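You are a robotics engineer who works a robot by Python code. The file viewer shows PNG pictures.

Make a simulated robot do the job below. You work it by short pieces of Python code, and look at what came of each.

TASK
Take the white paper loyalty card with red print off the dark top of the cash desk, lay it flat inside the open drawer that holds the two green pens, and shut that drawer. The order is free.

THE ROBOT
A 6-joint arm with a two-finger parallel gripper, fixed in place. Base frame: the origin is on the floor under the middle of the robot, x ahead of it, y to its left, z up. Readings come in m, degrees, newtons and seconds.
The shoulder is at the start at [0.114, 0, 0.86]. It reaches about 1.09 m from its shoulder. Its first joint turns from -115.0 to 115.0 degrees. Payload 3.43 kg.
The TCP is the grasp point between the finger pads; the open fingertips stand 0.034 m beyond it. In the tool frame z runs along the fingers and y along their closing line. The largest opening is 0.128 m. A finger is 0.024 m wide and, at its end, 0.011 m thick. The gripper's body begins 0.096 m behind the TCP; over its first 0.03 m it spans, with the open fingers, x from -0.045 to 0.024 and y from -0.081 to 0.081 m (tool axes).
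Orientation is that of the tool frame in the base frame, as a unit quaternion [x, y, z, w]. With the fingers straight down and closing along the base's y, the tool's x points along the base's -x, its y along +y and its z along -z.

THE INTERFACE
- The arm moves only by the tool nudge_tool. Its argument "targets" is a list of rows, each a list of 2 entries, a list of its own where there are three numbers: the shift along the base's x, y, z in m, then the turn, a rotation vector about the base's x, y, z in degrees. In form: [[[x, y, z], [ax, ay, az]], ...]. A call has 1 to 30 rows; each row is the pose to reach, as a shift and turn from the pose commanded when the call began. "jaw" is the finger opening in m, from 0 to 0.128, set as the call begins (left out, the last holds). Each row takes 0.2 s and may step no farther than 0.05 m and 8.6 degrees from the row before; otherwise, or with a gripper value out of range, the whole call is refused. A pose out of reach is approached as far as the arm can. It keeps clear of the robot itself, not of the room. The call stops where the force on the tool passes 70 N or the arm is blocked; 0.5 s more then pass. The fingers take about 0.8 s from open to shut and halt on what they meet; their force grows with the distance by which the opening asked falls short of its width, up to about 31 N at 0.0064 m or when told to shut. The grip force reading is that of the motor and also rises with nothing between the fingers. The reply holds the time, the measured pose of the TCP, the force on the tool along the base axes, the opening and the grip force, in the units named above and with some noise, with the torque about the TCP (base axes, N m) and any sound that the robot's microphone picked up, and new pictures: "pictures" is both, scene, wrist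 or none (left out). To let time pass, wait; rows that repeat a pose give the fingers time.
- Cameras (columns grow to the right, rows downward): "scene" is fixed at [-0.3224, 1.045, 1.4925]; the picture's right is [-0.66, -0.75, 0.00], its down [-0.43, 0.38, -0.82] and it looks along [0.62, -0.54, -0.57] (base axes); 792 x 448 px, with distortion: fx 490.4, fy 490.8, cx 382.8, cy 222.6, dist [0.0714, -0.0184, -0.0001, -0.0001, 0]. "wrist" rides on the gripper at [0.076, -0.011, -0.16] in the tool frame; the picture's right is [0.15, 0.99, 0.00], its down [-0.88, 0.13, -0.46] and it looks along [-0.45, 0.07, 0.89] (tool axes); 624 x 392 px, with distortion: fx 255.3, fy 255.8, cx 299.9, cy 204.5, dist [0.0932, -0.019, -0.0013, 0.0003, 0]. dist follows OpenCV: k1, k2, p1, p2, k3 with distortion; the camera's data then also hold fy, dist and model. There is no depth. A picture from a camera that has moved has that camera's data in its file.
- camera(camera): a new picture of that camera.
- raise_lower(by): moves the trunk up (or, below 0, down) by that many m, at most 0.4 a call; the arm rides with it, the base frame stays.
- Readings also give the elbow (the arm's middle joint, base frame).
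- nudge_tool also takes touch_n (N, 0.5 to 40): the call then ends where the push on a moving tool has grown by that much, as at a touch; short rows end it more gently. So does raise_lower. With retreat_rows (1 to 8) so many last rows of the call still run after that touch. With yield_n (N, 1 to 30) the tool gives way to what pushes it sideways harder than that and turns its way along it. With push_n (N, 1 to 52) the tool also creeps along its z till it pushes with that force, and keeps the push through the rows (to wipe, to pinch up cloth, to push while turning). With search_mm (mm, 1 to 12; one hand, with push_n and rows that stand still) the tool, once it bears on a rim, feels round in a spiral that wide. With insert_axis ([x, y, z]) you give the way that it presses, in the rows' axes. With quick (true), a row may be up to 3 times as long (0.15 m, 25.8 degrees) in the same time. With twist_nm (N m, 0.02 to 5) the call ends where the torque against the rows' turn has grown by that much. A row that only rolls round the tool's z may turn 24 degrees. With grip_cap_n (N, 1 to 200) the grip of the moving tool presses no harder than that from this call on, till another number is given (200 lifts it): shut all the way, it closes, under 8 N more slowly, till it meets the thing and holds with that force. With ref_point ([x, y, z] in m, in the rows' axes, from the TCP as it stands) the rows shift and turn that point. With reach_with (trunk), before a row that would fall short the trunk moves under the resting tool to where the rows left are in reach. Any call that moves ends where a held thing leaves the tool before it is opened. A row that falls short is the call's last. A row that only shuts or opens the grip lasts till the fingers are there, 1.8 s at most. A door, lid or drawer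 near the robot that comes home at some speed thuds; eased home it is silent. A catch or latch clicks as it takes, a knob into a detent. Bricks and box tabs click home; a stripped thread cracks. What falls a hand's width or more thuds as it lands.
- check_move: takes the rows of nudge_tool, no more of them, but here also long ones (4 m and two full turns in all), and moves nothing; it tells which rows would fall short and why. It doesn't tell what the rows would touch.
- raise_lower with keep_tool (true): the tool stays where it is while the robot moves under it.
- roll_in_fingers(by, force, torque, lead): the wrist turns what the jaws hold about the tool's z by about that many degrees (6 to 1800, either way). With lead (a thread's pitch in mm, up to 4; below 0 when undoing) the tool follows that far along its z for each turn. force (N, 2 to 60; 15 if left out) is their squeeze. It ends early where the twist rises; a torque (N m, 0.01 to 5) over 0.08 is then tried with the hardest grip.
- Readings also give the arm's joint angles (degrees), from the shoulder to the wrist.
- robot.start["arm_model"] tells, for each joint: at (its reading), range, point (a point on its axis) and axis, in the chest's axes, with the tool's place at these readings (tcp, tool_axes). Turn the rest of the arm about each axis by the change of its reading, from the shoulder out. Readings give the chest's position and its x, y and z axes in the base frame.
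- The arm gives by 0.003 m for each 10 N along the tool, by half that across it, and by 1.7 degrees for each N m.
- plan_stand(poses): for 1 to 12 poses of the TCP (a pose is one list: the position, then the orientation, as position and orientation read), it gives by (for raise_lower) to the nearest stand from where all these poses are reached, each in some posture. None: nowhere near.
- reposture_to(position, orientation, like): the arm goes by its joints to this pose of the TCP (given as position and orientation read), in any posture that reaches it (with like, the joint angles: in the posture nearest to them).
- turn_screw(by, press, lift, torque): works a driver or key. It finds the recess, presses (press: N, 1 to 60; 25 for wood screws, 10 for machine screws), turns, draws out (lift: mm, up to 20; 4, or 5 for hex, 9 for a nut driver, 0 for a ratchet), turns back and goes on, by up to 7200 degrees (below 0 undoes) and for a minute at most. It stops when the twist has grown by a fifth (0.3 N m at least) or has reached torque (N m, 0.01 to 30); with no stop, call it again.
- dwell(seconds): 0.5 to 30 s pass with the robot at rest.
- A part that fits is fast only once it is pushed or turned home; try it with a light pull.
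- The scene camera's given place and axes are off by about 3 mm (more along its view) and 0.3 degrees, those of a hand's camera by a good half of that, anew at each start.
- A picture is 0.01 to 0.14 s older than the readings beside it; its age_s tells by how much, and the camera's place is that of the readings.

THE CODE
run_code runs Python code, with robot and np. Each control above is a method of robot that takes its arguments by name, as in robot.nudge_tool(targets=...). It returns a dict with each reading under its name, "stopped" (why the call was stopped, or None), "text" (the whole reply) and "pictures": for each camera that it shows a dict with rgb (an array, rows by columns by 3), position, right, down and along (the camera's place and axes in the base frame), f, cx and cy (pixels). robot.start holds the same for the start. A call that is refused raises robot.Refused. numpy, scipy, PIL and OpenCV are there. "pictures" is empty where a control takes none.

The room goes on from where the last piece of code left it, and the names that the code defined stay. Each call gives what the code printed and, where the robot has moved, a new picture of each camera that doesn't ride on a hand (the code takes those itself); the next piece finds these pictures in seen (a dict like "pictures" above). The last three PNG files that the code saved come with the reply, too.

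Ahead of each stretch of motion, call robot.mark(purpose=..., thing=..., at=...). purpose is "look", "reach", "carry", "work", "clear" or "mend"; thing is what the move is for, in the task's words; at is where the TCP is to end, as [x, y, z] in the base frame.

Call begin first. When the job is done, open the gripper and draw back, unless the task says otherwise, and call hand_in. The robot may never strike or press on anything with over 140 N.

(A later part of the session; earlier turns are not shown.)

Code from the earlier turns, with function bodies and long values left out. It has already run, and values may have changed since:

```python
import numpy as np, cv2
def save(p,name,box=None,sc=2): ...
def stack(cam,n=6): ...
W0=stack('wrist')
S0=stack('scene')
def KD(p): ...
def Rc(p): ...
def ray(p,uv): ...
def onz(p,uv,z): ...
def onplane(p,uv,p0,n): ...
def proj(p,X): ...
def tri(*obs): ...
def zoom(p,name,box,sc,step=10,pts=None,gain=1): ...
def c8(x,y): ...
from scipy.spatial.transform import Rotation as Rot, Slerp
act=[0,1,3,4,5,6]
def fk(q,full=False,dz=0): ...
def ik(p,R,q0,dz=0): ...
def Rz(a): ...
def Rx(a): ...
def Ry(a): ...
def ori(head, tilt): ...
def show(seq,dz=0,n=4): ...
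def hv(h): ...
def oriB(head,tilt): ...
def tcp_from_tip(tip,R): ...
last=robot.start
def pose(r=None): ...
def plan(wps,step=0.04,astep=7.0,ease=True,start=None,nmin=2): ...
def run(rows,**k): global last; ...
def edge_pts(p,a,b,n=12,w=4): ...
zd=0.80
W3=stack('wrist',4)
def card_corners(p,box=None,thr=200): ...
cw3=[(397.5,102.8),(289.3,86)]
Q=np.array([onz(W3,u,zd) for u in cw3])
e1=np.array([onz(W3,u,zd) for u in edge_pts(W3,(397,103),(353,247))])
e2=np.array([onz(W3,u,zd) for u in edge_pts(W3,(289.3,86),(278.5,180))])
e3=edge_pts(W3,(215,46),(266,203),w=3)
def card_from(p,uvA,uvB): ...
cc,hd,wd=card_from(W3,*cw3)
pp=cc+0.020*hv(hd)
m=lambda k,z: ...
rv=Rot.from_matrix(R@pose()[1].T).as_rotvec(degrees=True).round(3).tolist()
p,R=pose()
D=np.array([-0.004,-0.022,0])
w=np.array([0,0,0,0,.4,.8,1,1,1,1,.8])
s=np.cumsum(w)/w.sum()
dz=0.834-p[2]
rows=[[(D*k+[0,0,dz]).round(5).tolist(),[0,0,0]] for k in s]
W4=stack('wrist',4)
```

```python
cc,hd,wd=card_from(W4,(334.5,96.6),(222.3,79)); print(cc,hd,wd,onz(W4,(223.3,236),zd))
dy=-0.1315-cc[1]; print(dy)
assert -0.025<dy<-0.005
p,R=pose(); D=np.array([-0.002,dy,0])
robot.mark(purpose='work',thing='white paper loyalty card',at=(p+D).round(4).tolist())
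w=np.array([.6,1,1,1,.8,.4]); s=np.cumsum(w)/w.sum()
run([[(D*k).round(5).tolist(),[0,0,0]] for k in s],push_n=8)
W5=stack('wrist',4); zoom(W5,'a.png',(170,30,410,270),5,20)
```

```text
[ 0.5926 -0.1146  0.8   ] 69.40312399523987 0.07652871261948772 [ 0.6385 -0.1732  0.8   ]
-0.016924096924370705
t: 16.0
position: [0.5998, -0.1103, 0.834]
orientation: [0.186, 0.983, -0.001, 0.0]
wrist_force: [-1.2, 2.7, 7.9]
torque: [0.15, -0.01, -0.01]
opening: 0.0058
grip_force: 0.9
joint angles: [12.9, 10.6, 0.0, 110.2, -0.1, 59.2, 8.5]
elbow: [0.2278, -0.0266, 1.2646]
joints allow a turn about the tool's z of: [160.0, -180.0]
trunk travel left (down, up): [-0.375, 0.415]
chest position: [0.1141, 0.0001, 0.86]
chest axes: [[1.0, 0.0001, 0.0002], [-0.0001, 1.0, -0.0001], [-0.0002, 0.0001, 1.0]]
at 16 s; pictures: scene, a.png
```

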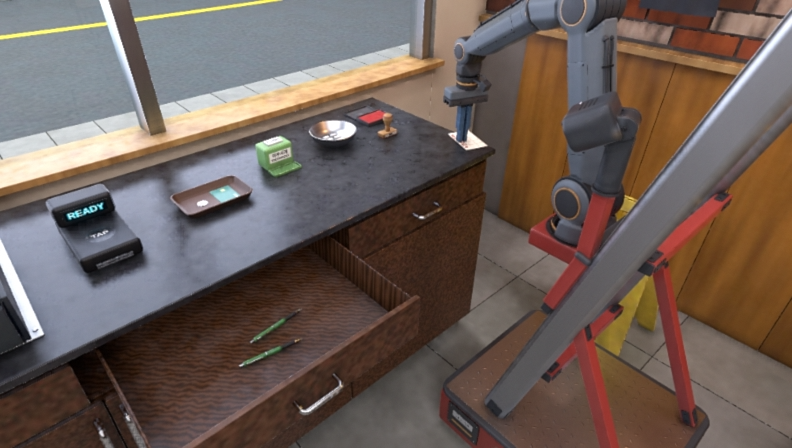

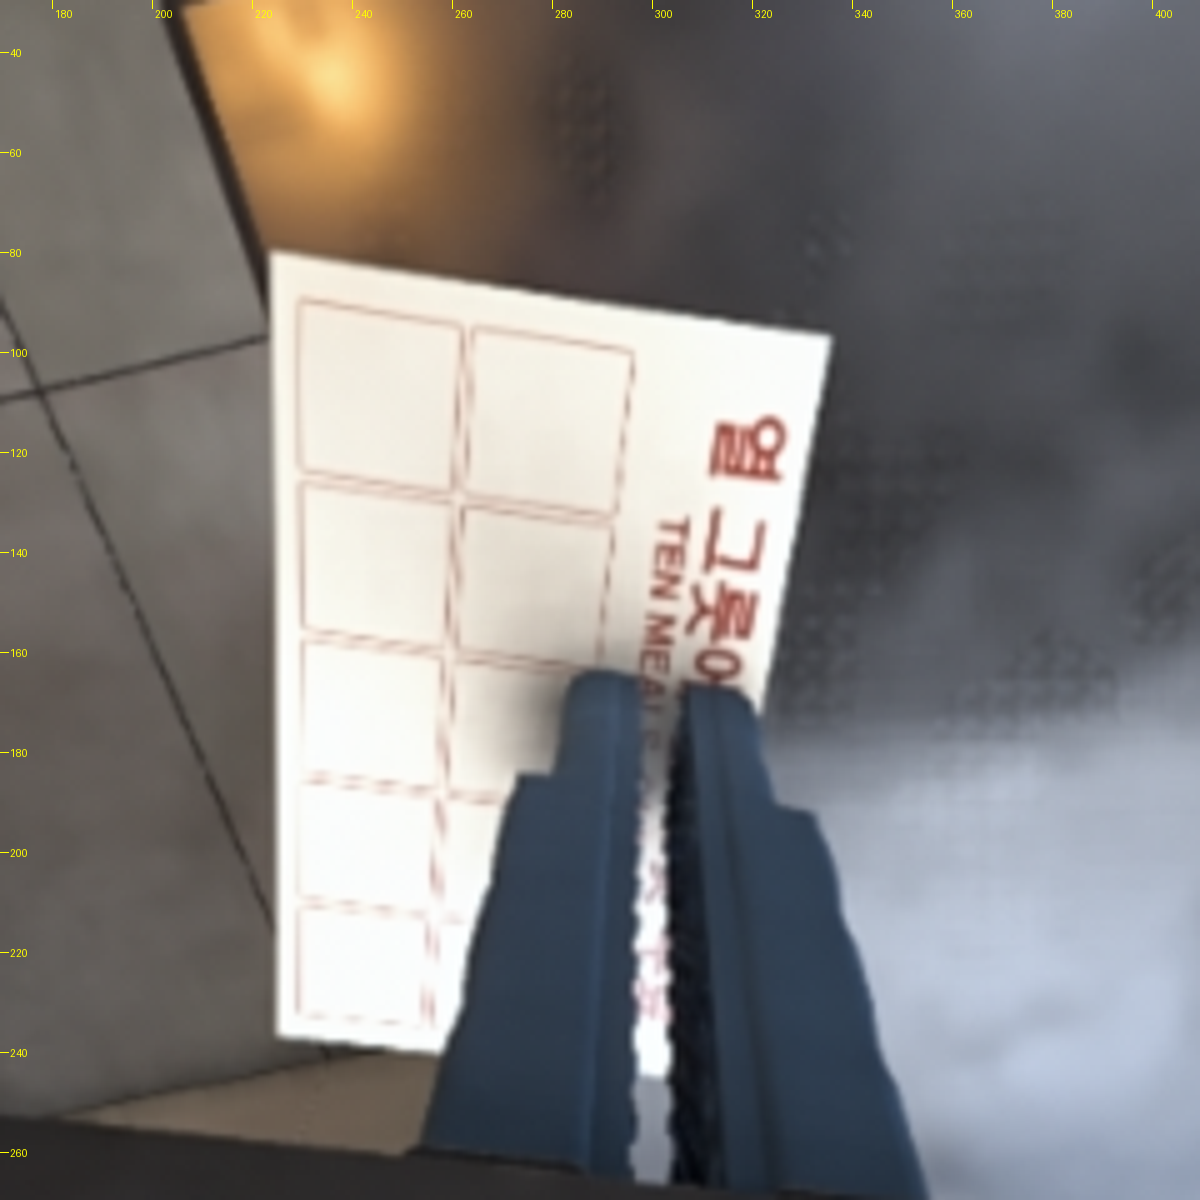

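```python
cc,hd,wd=card_from(W5,(315.5,96.6),(223.5,79.8)) if False else card_from(W5,(335.5,96.6),(223.5,79.8)); print(cc,hd,wd,onz(W5,(224.8,236),zd))
d=hv(hd); l=np.array([d[1],-d[0],0])
E=cc-0.038*d+0.03*l; print('edge point',E)
H=70; Rg=oriB(H,90); dg=hv(H)
def T(tip,R): return (tcp_from_tip(tip,R),R)
p,R=pose()
pre=np.r_[(E-0.025*dg)[:2],0.802]
robot.mark(purpose='reach',thing='white paper loyalty card',at=tcp_from_tip(np.r_[(E+0.02*dg)[:2],0.802],Rg).round(4).tolist())
run([[[0,0,0.005],[0,0,0]],[[0,0,0.016],[0,0,0]]])
wps=[T((0.598,-0.135,0.835),oriB(H,18)),T((0.594,-0.18,0.842),oriB(H,48)),T(np.r_[(E-0.033*dg)[:2],0.822],oriB(H,76)),T(pre,Rg)]
rows,ps=plan(wps,step=0.035,astep=6.5)
ck=robot.check_move(targets=rows)['text']; print(len(rows),ck)
assert ck.startswith('every row')
run(rows,jaw=0.034); cmd=ps[-1]
W6=stack('wrist',4); save(W6,'w6.png'); print(cmd[0],pose()[1])
```

```text
[ 0.5919 -0.1304  0.8   ] 69.74677894835627 0.07608777075096586 [ 0.6371 -0.1883  0.8   ]
edge point [ 0.6069 -0.1764  0.8   ]
t: 16.8
position: [0.5997, -0.1117, 0.8479]
orientation: [0.185, 0.983, -0.004, 0.0]
wrist_force: [0.0, -0.1, -0.2]
torque: [-0.04, 0.01, 0.02]
opening: 0.0053
grip_force: 0.0
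joint angles: [12.8, 9.8, 0.0, 109.2, -0.4, 61.0, 8.8]
elbow: [0.221, -0.0235, 1.2667]
joints allow a turn about the tool's z of: [160.0, -180.0]
trunk travel left (down, up): [-0.375, 0.415]
chest position: [0.1144, -0.0, 0.8599]
chest axes: [[1.0, -0.0003, -0.0001], [0.0003, 1.0, 0.0], [0.0001, 0.0, 1.0]]
16 every row is in reach
t: 20.5
position: [0.5877, -0.234, 0.8011]
orientation: [0.12, 0.696, 0.697, 0.123]
wrist_force: [0.1, 0.6, -0.9]
torque: [0.0, 0.0, -0.02]
opening: 0.0345
grip_force: 0.0
joint angles: [50.3, 46.5, 0.0, 98.1, 64.3, 107.2, -58.8]
elbow: [0.3262, -0.2562, 1.1183]
joints allow a turn about the tool's z of: [230.0, -110.0]
trunk travel left (down, up): [-0.375, 0.415]
chest position: [0.1143, -0.0001, 0.86]
chest axes: [[1.0, 0.0, 0.0], [0.0, 1.0, 0.0001], [0.0, -0.0001, 1.0]]
[ 0.5867 -0.2319  0.802 ] [[-0.9409 -0.0044  0.3386]
 [ 0.3386 -0.0007  0.9409]
 [-0.0039  1.      0.0021]]
at 20 s; pictures: scene, w6.png
```

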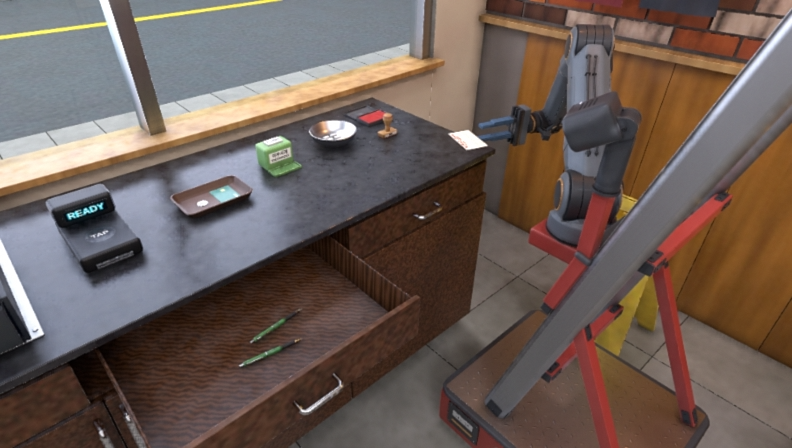

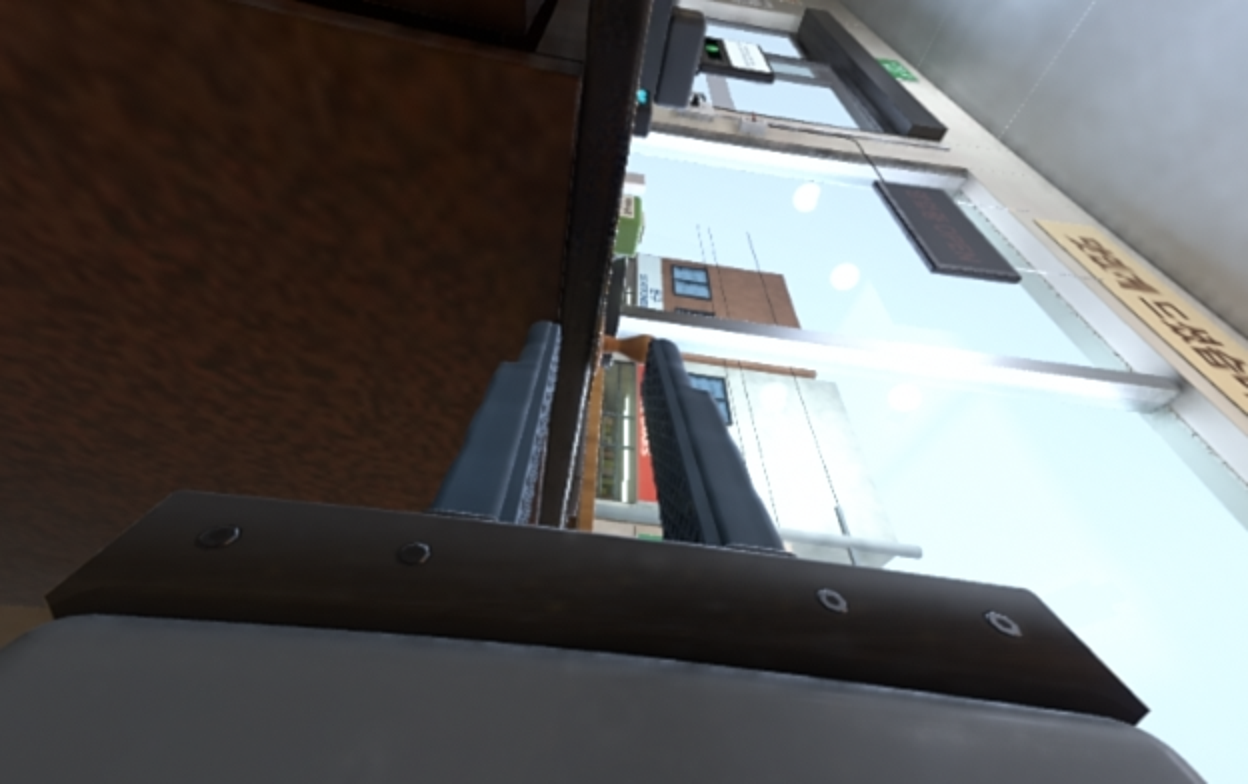

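```python
def cardpts(cc,hd,z):
    d=hv(hd); l=np.array([d[1],-d[0],0]); c=np.r_[cc[:2],z]
    return np.array([c+a*0.038*d+b*0.0635*l for a,b in ((1,-1),(-1,-1),(-1,1),(1,1))])
CP=cardpts(cc,hd,0.8005)
pts=list(proj(W6,[CP[1]+(CP[2]-CP[1])*k for k in np.linspace(0,1,6)]))
p,R=pose()
tips=[p+R@np.array([a,b,0.034]) for a in (-.012,.012) for b in (-.0172,.0172)]
zoom(W6,'a.png',(250,90,360,240),8,10,pts=pts+list(proj(W6,tips)),gain=1.8)
zoom(W6,'b.png',(250,90,360,240),8,10,gain=1.8)
S6=stack('scene',4); zoom(S6,'c.png',(430,105,540,165),10,10,pts=proj(S6,CP))
```

```text
at 20 s; pictures: a.png, b.png, c.png
```

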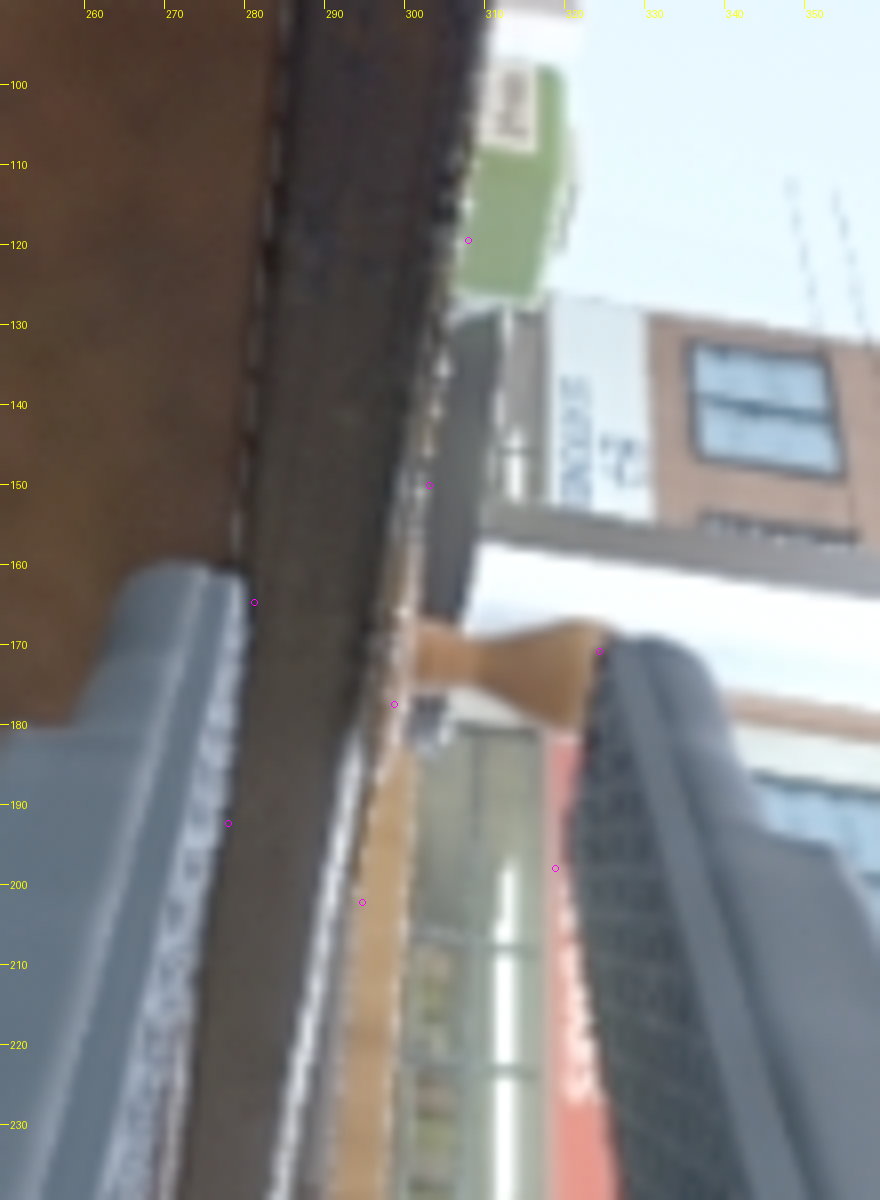

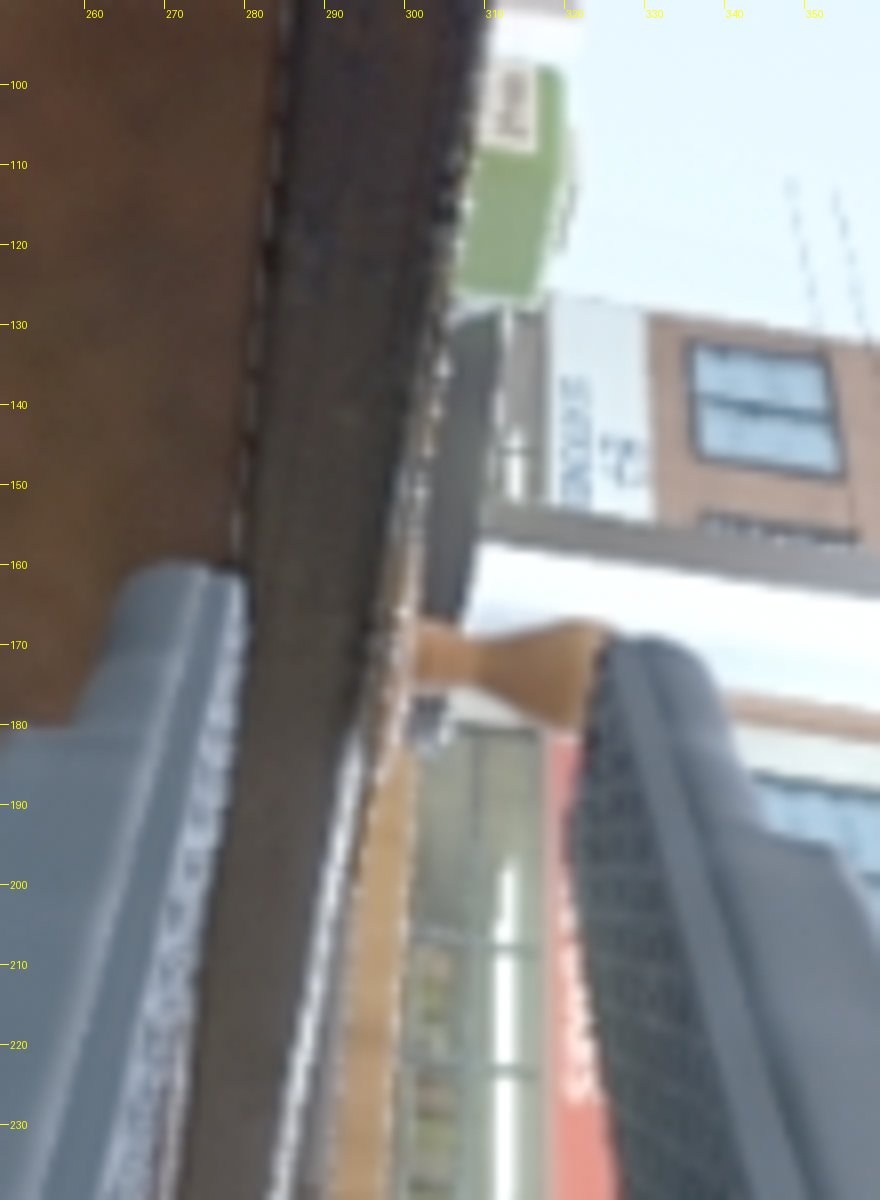

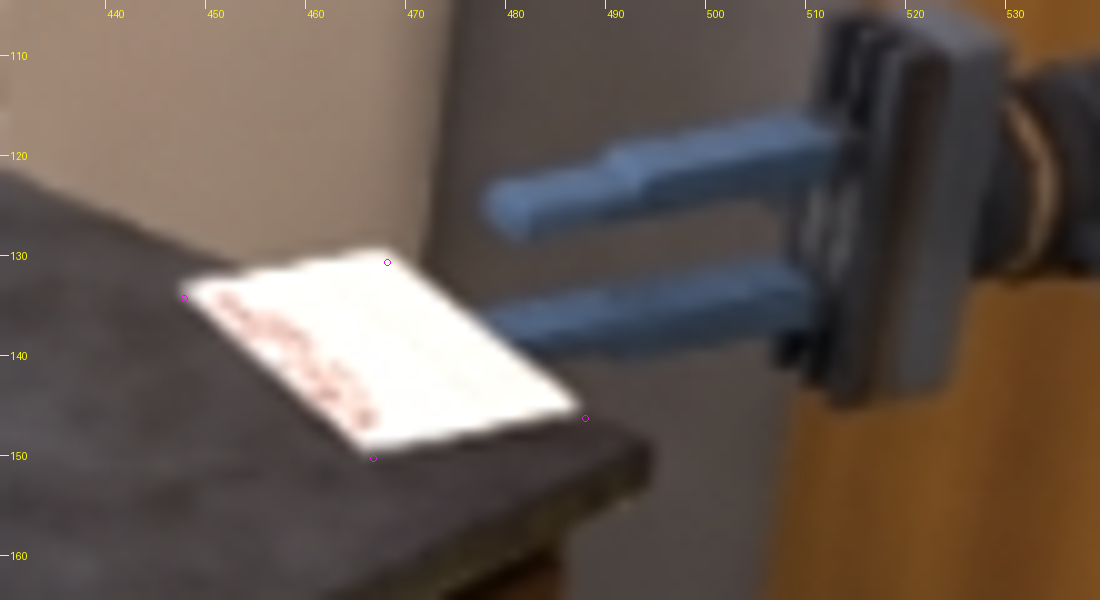

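```python
g=tcp_from_tip(np.r_[(E+0.0215*dg)[:2],0.8019],Rg)
p,R=pose()
w=np.array([.5,1,1,1,.7,.35,.1]); s=np.cumsum(w)/w.sum()
run([[((g-p)*k).round(5).tolist(),[0,0,0]] for k in s]); print(g)
W7=stack('wrist',3); zoom(W7,'a.png',(250,90,360,240),8,10,gain=1.8)
S7=stack('scene',3); zoom(S7,'c.png',(430,105,540,165),10,10)
```

```text
t: 22.1
position: [0.6017, -0.1859, 0.8027]
orientation: [0.12, 0.697, 0.696, 0.123]
wrist_force: [-0.1, 0.3, 0.2]
torque: [-0.01, 0.04, -0.02]
opening: 0.0345
grip_force: 0.0
joint angles: [46.3, 44.2, 0.0, 103.0, 67.2, 104.0, -60.3]
elbow: [0.3369, -0.2333, 1.1331]
joints allow a turn about the tool's z of: [230.0, -110.0]
trunk travel left (down, up): [-0.375, 0.415]
chest position: [0.1143, -0.0001, 0.8599]
chest axes: [[1.0, 0.0, 0.0], [0.0, 1.0, 0.0001], [0.0, -0.0001, 1.0]]
[ 0.6026 -0.1882  0.8019]
at 22 s; pictures: scene, a.png, c.png
```

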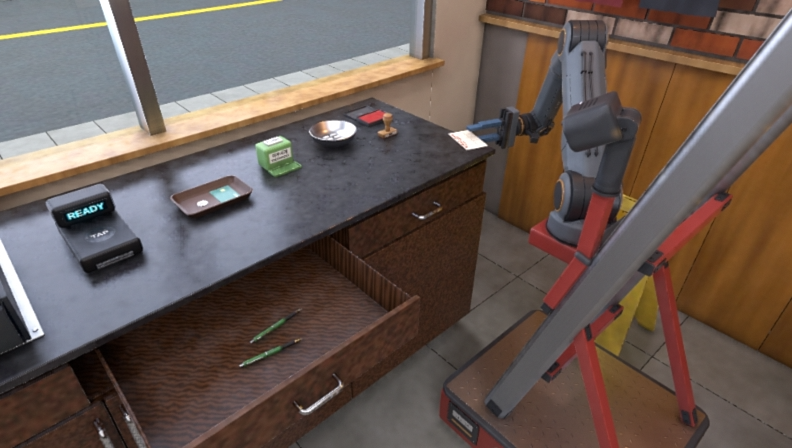

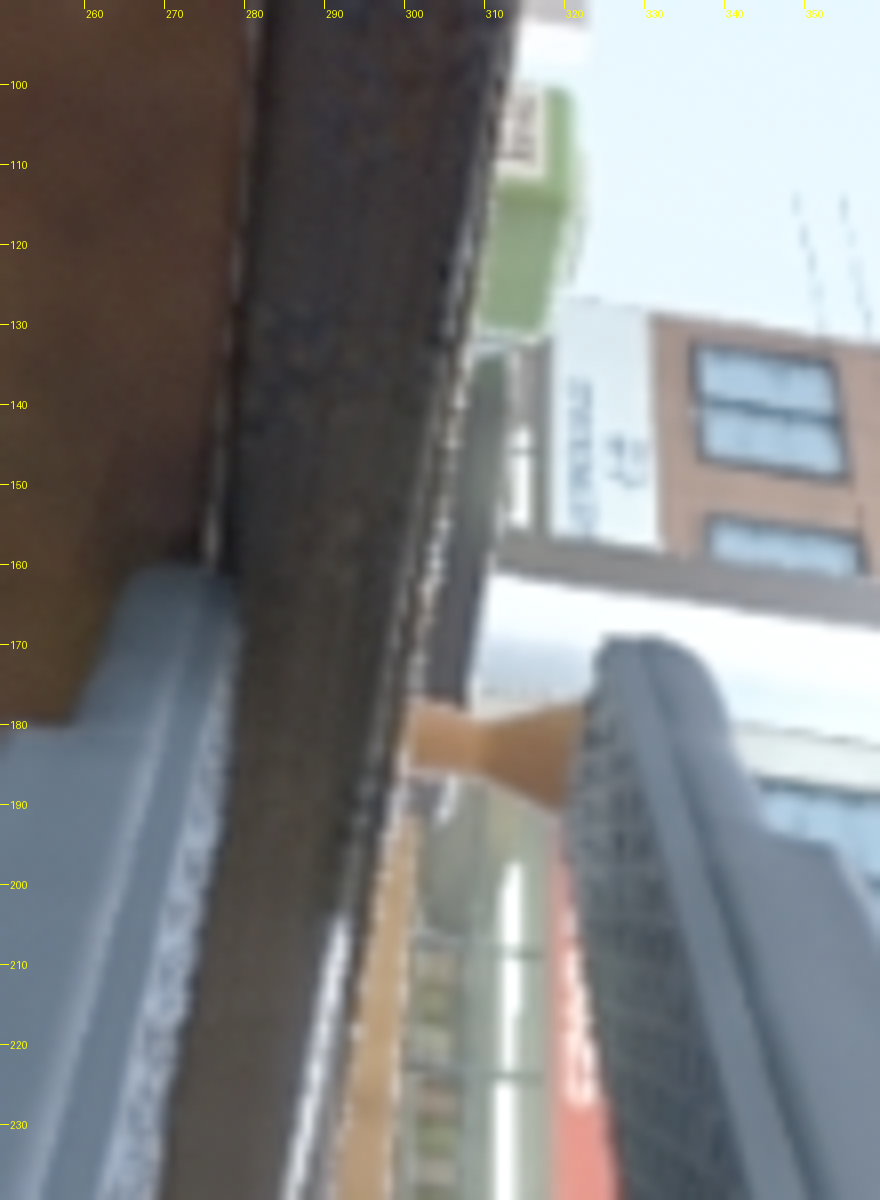

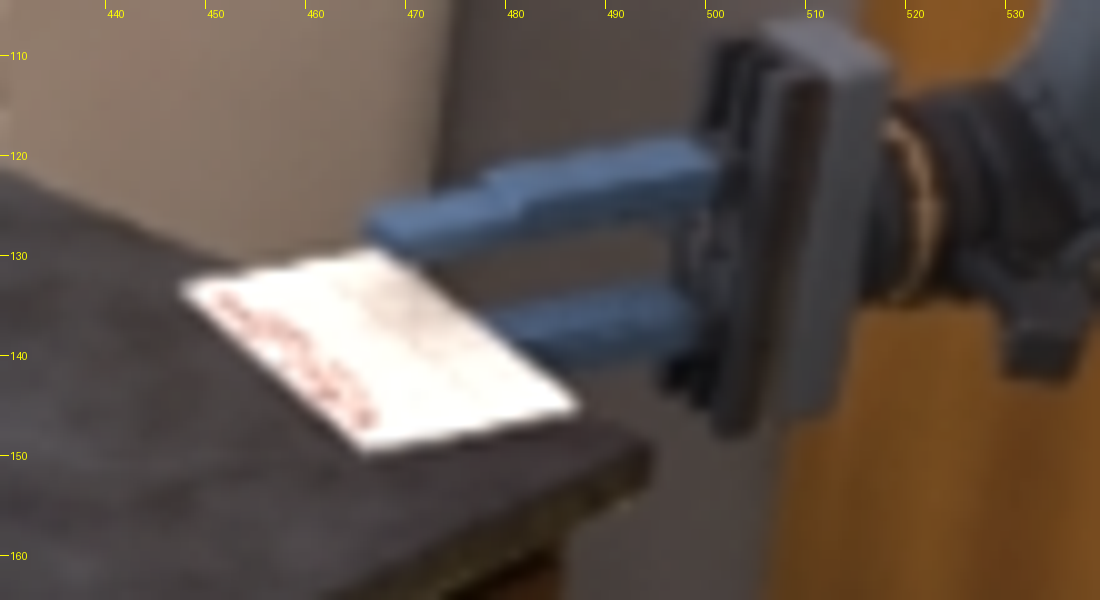

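```python
run([[[0,0,-0.001],[0,0,0]]]*4,jaw=0.0)
W8=stack('wrist',3); zoom(W8,'a.png',(250,70,360,260),6,10,gain=1.8)
S8=stack('scene',3); zoom(S8,'c.png',(430,105,540,165),10,10)
```

```text
t: 22.9
position: [0.6015, -0.186, 0.8013]
orientation: [0.12, 0.697, 0.696, 0.123]
wrist_force: [-0.7, 0.6, -0.6]
mean force: [-0.26, -0.15, -0.36]
torque: [0.02, -0.01, -0.03]
opening: 0.0
grip_force: 27.2
joint angles: [46.3, 44.3, 0.0, 103.0, 67.2, 104.0, -60.4]
elbow: [0.337, -0.2299, 1.1306]
joints allow a turn about the tool's z of: [230.0, -110.0]
trunk travel left (down, up): [-0.375, 0.415]
chest position: [0.1144, -0.0001, 0.8599]
chest axes: [[1.0, 0.0, -0.0001], [0.0, 1.0, 0.0001], [0.0001, -0.0001, 1.0]]
at 23 s; pictures: scene, a.png, c.png
```

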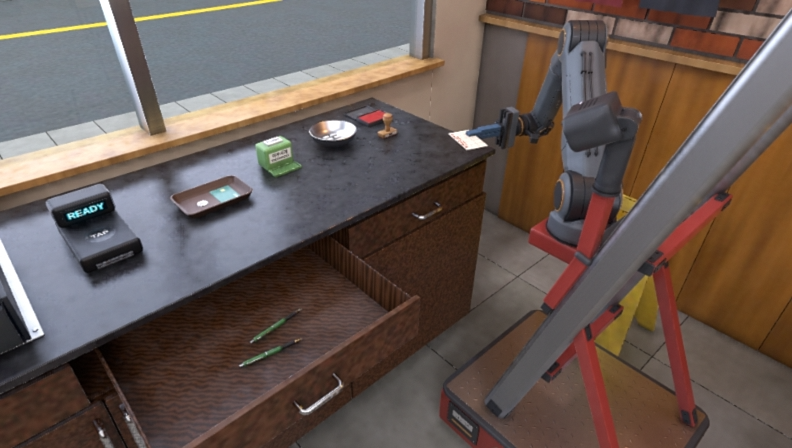

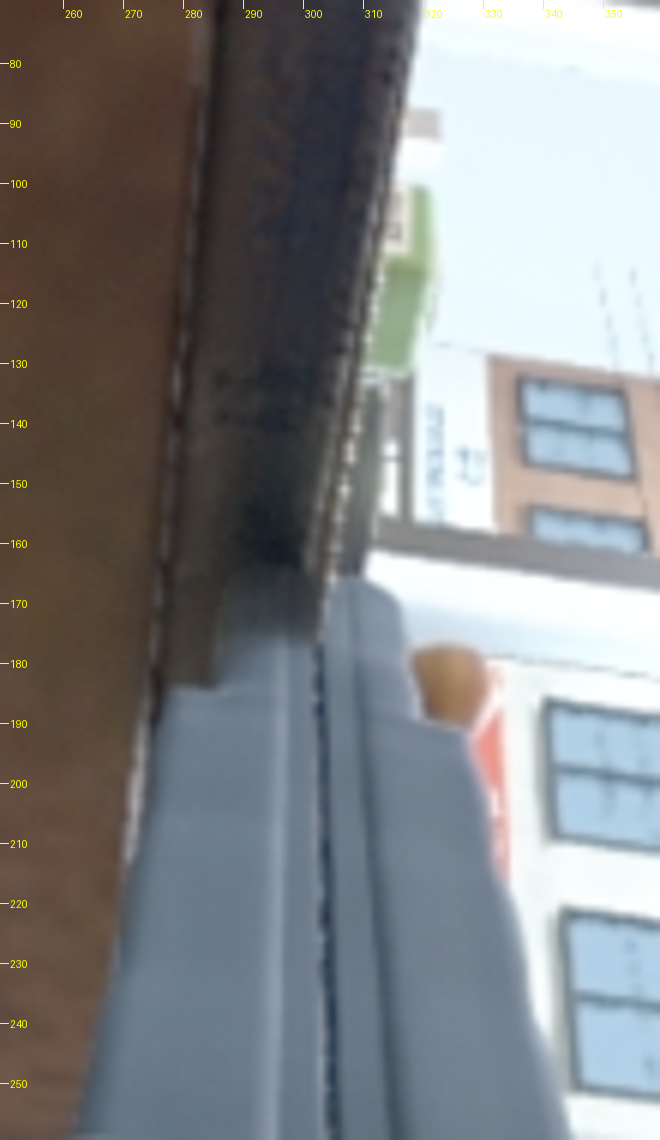

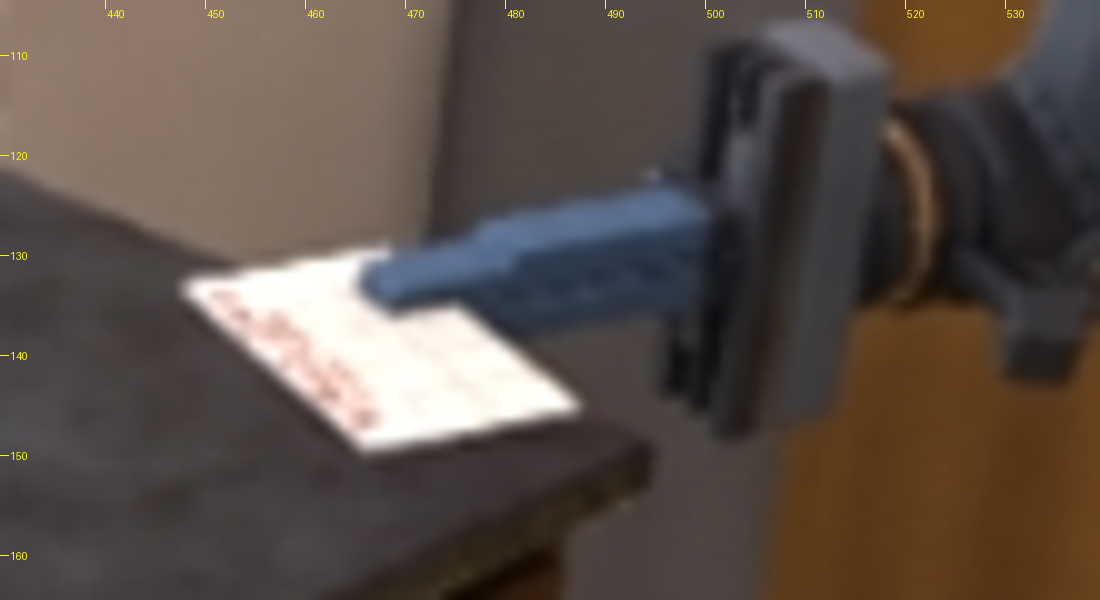

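```python
p,R=pose()
card_tool=(cardpts(cc,hd,p[2])-p)@R; print(card_tool)
robot.mark(purpose='carry',thing='white paper loyalty card',at=[0.38,0.86,0.71])
wps=[(p+[0,-0.002,0.03],Rg),((0.585,-0.16,0.895),oriB(73,73))]
rows,ps=plan(wps,step=0.03,astep=6)
run(rows)
S9=stack('scene',2); zoom(S9,'c.png',(410,60,540,165),8,10)
wps2=[((0.54,0.05,0.925),oriB(82,56)),((0.46,0.40,0.915),oriB(95,50)),((0.395,0.74,0.82),oriB(100,50))]
rows2,ps2=plan(wps2,step=0.042); print(len(rows2),robot.check_move(targets=rows2)['text'])
q=np.array(last['joint angles'])
for pp_,RR in ps2[::2]:
    q,c=ik(pp_,RR,q); print(pp_.round(3),q[act].round(0))
```

```text
[[ 0.0911  0.0005  0.0876]
 [ 0.0917  0.0004  0.0116]
 [-0.0353 -0.0001  0.0106]
 [-0.0359 -0.0001  0.0866]]
t: 24.5
position: [0.5855, -0.1601, 0.8945]
orientation: [0.12, 0.794, 0.589, 0.089]
wrist_force: [-0.9, 0.6, 0.1]
torque: [-0.01, 0.01, 0.0]
opening: 0.0
grip_force: 27.4
joint angles: [44.2, 25.9, 0.0, 106.4, 59.3, 97.2, -48.4]
elbow: [0.2715, -0.1553, 1.2199]
joints allow a turn about the tool's z of: [220.0, -120.0]
trunk travel left (down, up): [-0.375, 0.415]
chest position: [0.1144, -0.0001, 0.8599]
chest axes: [[1.0, 0.0, -0.0001], [0.0, 1.0, 0.0001], [0.0001, -0.0001, 1.0]]
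25 every row is in reach
[ 0.583 -0.147  0.897] [ 43.  24. 108.  59.  96. -48.]
[ 0.569 -0.081  0.911] [ 37.  16. 114.  57.  91. -46.]
[ 0.551 -0.002  0.922] [ 29.   7. 120.  56.  85. -41.]
[0.534 0.077 0.925] [ 18.   1. 125.  56.  78. -36.]
[0.516 0.156 0.924] [  7.  -2. 128.  58.  72. -31.]
[0.497 0.235 0.922] [ -5.  -4. 129.  61.  65. -27.]
[0.479 0.315 0.919] [-18.  -3. 128.  63.  58. -21.]
[0.461 0.393 0.915] [-29.   1. 124.  63.  52. -16.]
[0.446 0.471 0.907] [-38.   5. 119.  66.  45. -13.]
[0.43  0.548 0.889] [-46.  12. 114.  68.  40. -10.]
[0.416 0.625 0.865] [-53.  20. 106.  70.  36.  -9.]
[0.402 0.701 0.836] [-58.  29.  97.  70.  33.  -6.]
[0.395 0.74  0.82 ] [-60.  33.  91.  69.  32.  -4.]
at 25 s; pictures: scene, c.png
```

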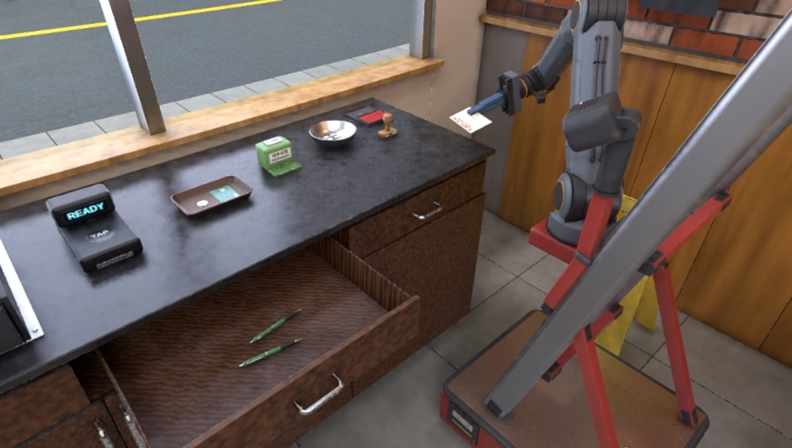

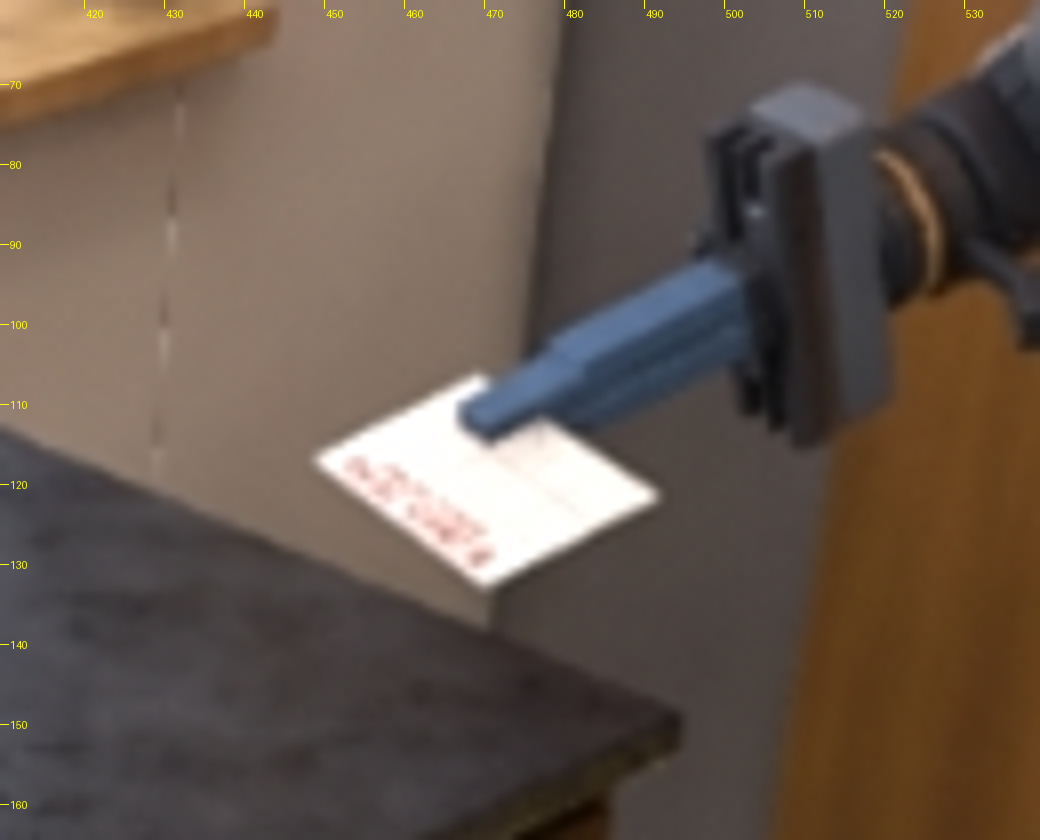

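```python
run(rows2); cmd=ps2[-1]
W10=stack('wrist',5); save(W10,'w10.png'); S10=stack('scene',3)
```

```text
t: 29.9
position: [0.3938, 0.7412, 0.8213]
orientation: [-0.077, 0.903, 0.42, -0.038]
wrist_force: [0.0, 0.4, -0.4]
torque: [0.0, 0.0, -0.01]
opening: 0.0
grip_force: 27.2
joint angles: [-60.3, 33.3, 0.0, 91.4, 68.3, 31.6, -2.8]
elbow: [0.2467, 0.2264, 1.1884]
joints allow a turn about the tool's z of: [170.0, -170.0]
trunk travel left (down, up): [-0.375, 0.415]
chest position: [0.1143, 0.0001, 0.86]
chest axes: [[1.0, 0.0, 0.0], [0.0, 1.0, -0.0001], [0.0, 0.0001, 1.0]]
at 30 s; pictures: scene, w10.png
```

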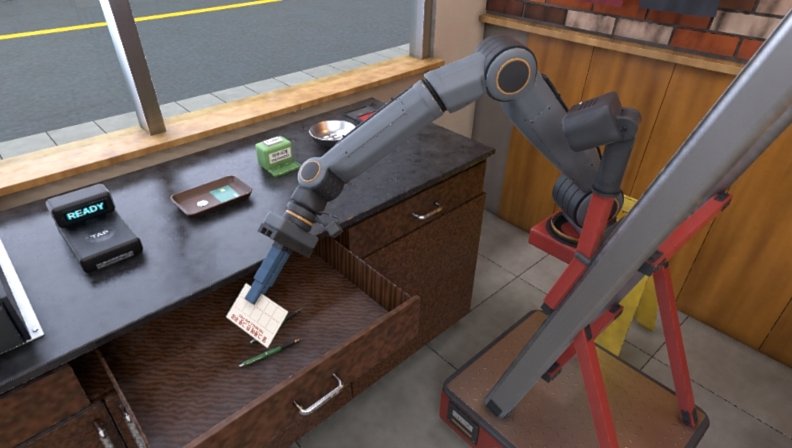

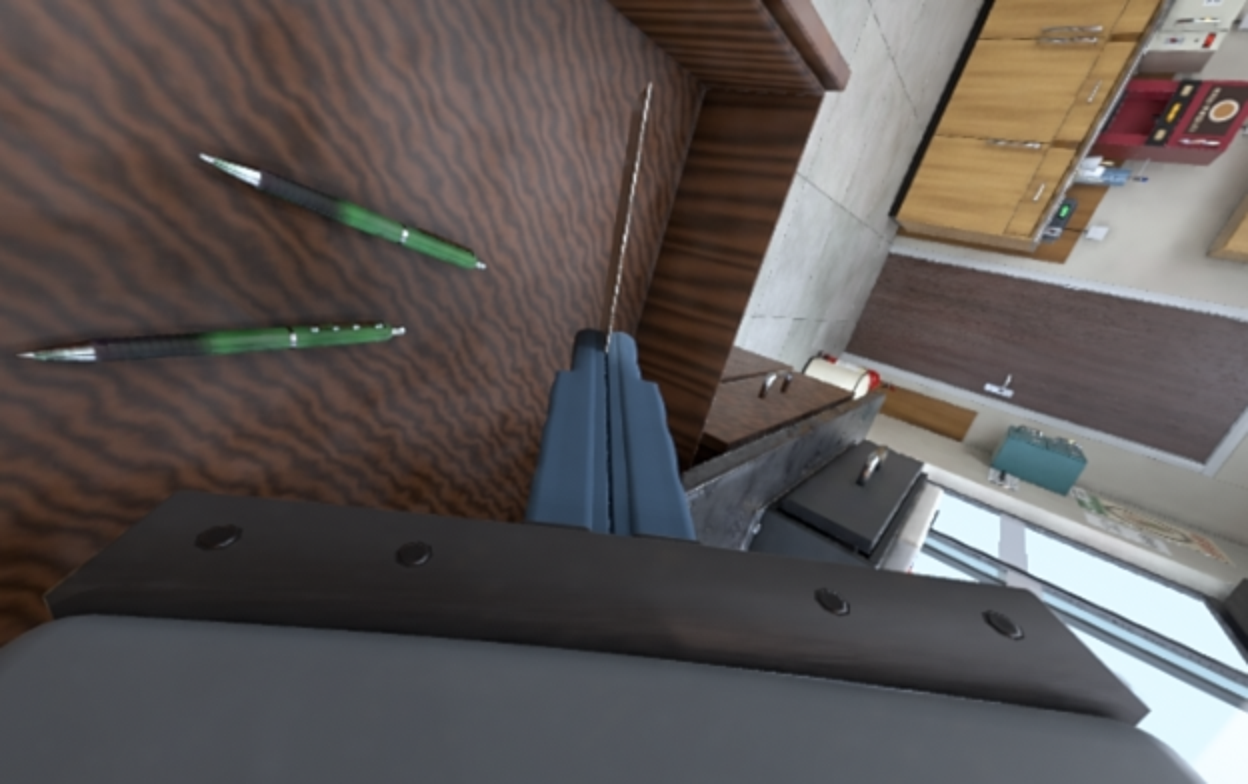

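```python
for nm,a,b,c in (('p1tip',(301,308.5),(375,169.8),(8,177.5)),('p1end',(249.5,342),(441.5,172.2),(202,164.5)),('p1ring',(272,326),(414.7,171.5),(146,168.3)),
               ('p2tip',(299.8,338.8),(411,136.3),(99.5,77.3)),('p2end',(238.3,366),(474.5,157),(242.5,132.8)),('p2ring',(265.7,352.7),(449,149),(202,117))):
    print(nm,tri((W0,b),(W10,c)),tri((S0,a),(W10,c)),tri((S0,a),(W0,b),(W10,c)))
# floor height by matching the wood grain between the two hand-camera pictures
def ortho(p,z,xs,ys):
    X,Y=np.meshgrid(xs,ys); uv=proj(p,np.c_[X.ravel(),Y.ravel(),np.full(X.size,z)]).astype(np.float32)
    g=p['rgb'].astype(np.float32)[...,0]
    im=cv2.remap(g,uv[:,0].reshape(X.shape),uv[:,1].reshape(X.shape),cv2.INTER_CUBIC)
    return cv2.GaussianBlur(im,(0,0),1.5)-cv2.GaussianBlur(im,(0,0),8)
for nm,B in (('W0',W0),('S0',S0)):
  for z in np.arange(0.636,0.668,0.004):
    xs=np.arange(0.26,0.35,0.001); ys=np.arange(0.70,0.92,0.001); m=12
    a=ortho(W10,z,xs,ys); b=ortho(B,z,np.arange(-m,len(xs)+m)*0.001+xs[0],np.arange(-m,len(ys)+m)*0.001+ys[0])
    r=cv2.matchTemplate(b,a,cv2.TM_CCOEFF_NORMED); i,j=np.unravel_index(r.argmax(),r.shape); print(nm,round(z,3),round(float(r.max()),3),j-m,i-m)
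zoom(W10,'a.png',(280,0,460,250),5,20,gain=1.6)
```

```text
p1tip (array([0.4349, 0.6299, 0.6565]), [0.0014, 0.0014]) (array([0.4369, 0.631 , 0.658 ]), [0.0013, 0.0013]) (array([0.4356, 0.6305, 0.6577]), [0.0026, 0.0027, 0.0005])
p1end (array([0.4038, 0.7327, 0.7161]), [0.0012, 0.0012]) (array([0.4247, 0.7719, 0.6581]), [0.0021, 0.0021]) (array([0.4226, 0.7713, 0.6581]), [0.0038, 0.0036, 0.001])
p1ring (array([0.4195, 0.7027, 0.6806]), [0.0011, 0.0011]) (array([0.4283, 0.7128, 0.6629]), [0.0022, 0.0022]) (array([0.4265, 0.7124, 0.6632]), [0.0037, 0.0029, 0.0012])
p2tip (array([0.3576, 0.6844, 0.6453]), [0.0013, 0.0013]) (array([0.3602, 0.6828, 0.6558]), [0.0033, 0.0033]) (array([0.3584, 0.6823, 0.6555]), [0.005, 0.0037, 0.0019])
p2end (array([0.3829, 0.833 , 0.6418]), [0.0009, 0.0009]) (array([0.3825, 0.8209, 0.6583]), [0.0016, 0.0016]) (array([0.381 , 0.8208, 0.6588]), [0.0026, 0.0023, 0.0013])
p2ring (array([0.3746, 0.7807, 0.6309]), [0.0004, 0.0004]) (array([0.3723, 0.7623, 0.6623]), [0.0014, 0.0014]) (array([0.3709, 0.7621, 0.6624]), [0.0025, 0.0023, 0.0009])
W0 0.636 0.461 1 0
W0 0.64 0.519 0 0
W0 0.644 0.567 -1 0
W0 0.648 0.594 -2 0
W0 0.652 0.599 -2 1
W0 0.656 0.584 -3 2
W0 0.66 0.557 -4 2
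W0 0.664 0.496 -5 2
W0 0.668 0.417 -6 3
S0 0.636 0.173 2 -12
S0 0.64 0.183 -2 -9
S0 0.644 0.22 12 -5
S0 0.648 0.232 8 -2
S0 0.652 0.232 5 3
S0 0.656 0.22 1 7
S0 0.66 0.189 -3 11
S0 0.664 0.129 -9 12
S0 0.668 0.085 -12 -12
at 30 s; pictures: a.png
```

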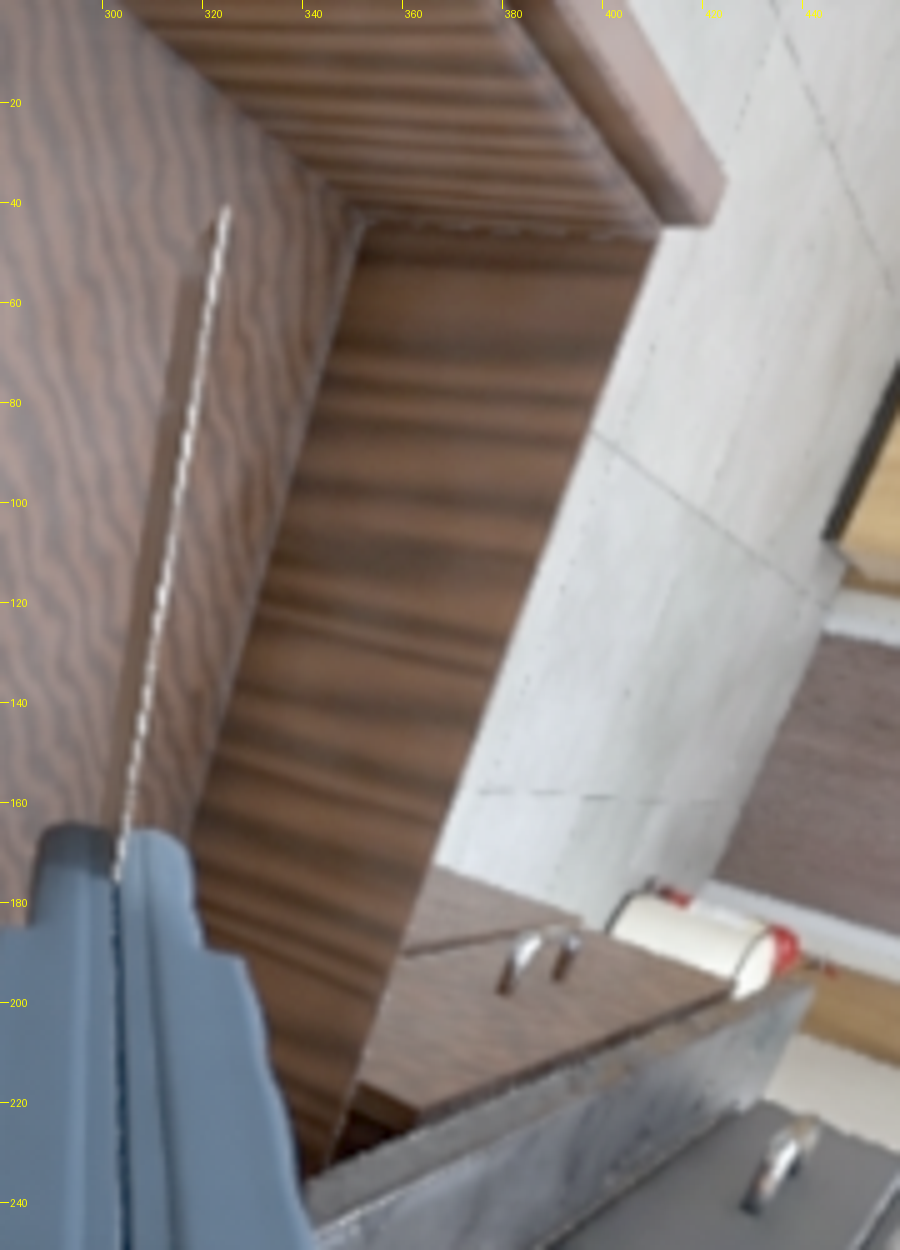

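```python
zf=0.652
print([onz(W10,u,zf) for u in ((352,43),(330,122),(320,155))])
Rl=oriB(100,51); F=np.array([0.34,0.963,zf])
gl=F-Rl@np.array([0.028,0,0.0871]); print(gl)
robot.mark(purpose='carry',thing='white paper loyalty card',at=gl.round(4).tolist())
rows,ps=plan([(gl+[0.002,-0.03,0.045],Rl),(gl+[0,0,0.011],Rl)],step=0.032,start=cmd)
run(rows); cmd=ps[-1]
W11=stack('wrist',4); save(W11,'w11.png')
for z in np.arange(0.644,0.662,0.002):
    xs=np.arange(0.28,0.38,0.001); ys=np.arange(0.84,0.95,0.001); m=12
    a=ortho(W11,z,xs,ys); b=ortho(W10,z,np.arange(-m,len(xs)+m)*0.001+xs[0],np.arange(-m,len(ys)+m)*0.001+ys[0])
    r=cv2.matchTemplate(b,a,cv2.TM_CCOEFF_NORMED); i,j=np.unravel_index(r.argmax(),r.shape); print(round(z,3),round(float(r.max()),3),j-m,i-m)
```

```text
[array([0.2193, 1.0179, 0.652 ]), array([0.3415, 1.0191, 0.652 ]), array([0.4022, 1.0168, 0.652 ])]
[0.3793 0.9012 0.7068]
t: 32.3
position: [0.3775, 0.9009, 0.7192]
orientation: [-0.078, 0.899, 0.428, -0.039]
wrist_force: [-0.3, 0.3, 0.6]
torque: [0.0, 0.0, 0.0]
opening: 0.0
grip_force: 27.3
joint angles: [-67.2, 58.9, 0.0, 59.9, 60.5, 29.0, 10.9]
elbow: [0.2591, 0.3492, 1.0414]
joints allow a turn about the tool's z of: [160.0, -180.0]
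trunk travel left (down, up): [-0.375, 0.415]
chest position: [0.1143, 0.0002, 0.8599]
chest axes: [[1.0, 0.0, 0.0], [0.0, 1.0, -0.0002], [0.0, 0.0002, 1.0]]
0.644 0.576 -1 2
0.646 0.568 -1 1
0.648 0.54 -1 0
0.65 0.49 -1 -1
0.652 0.438 -1 -1
0.654 0.395 1 0
0.656 0.39 1 0
0.658 0.37 2 0
0.66 0.359 3 1
0.662 0.358 3 0
at 32 s; pictures: scene, w11.png
```

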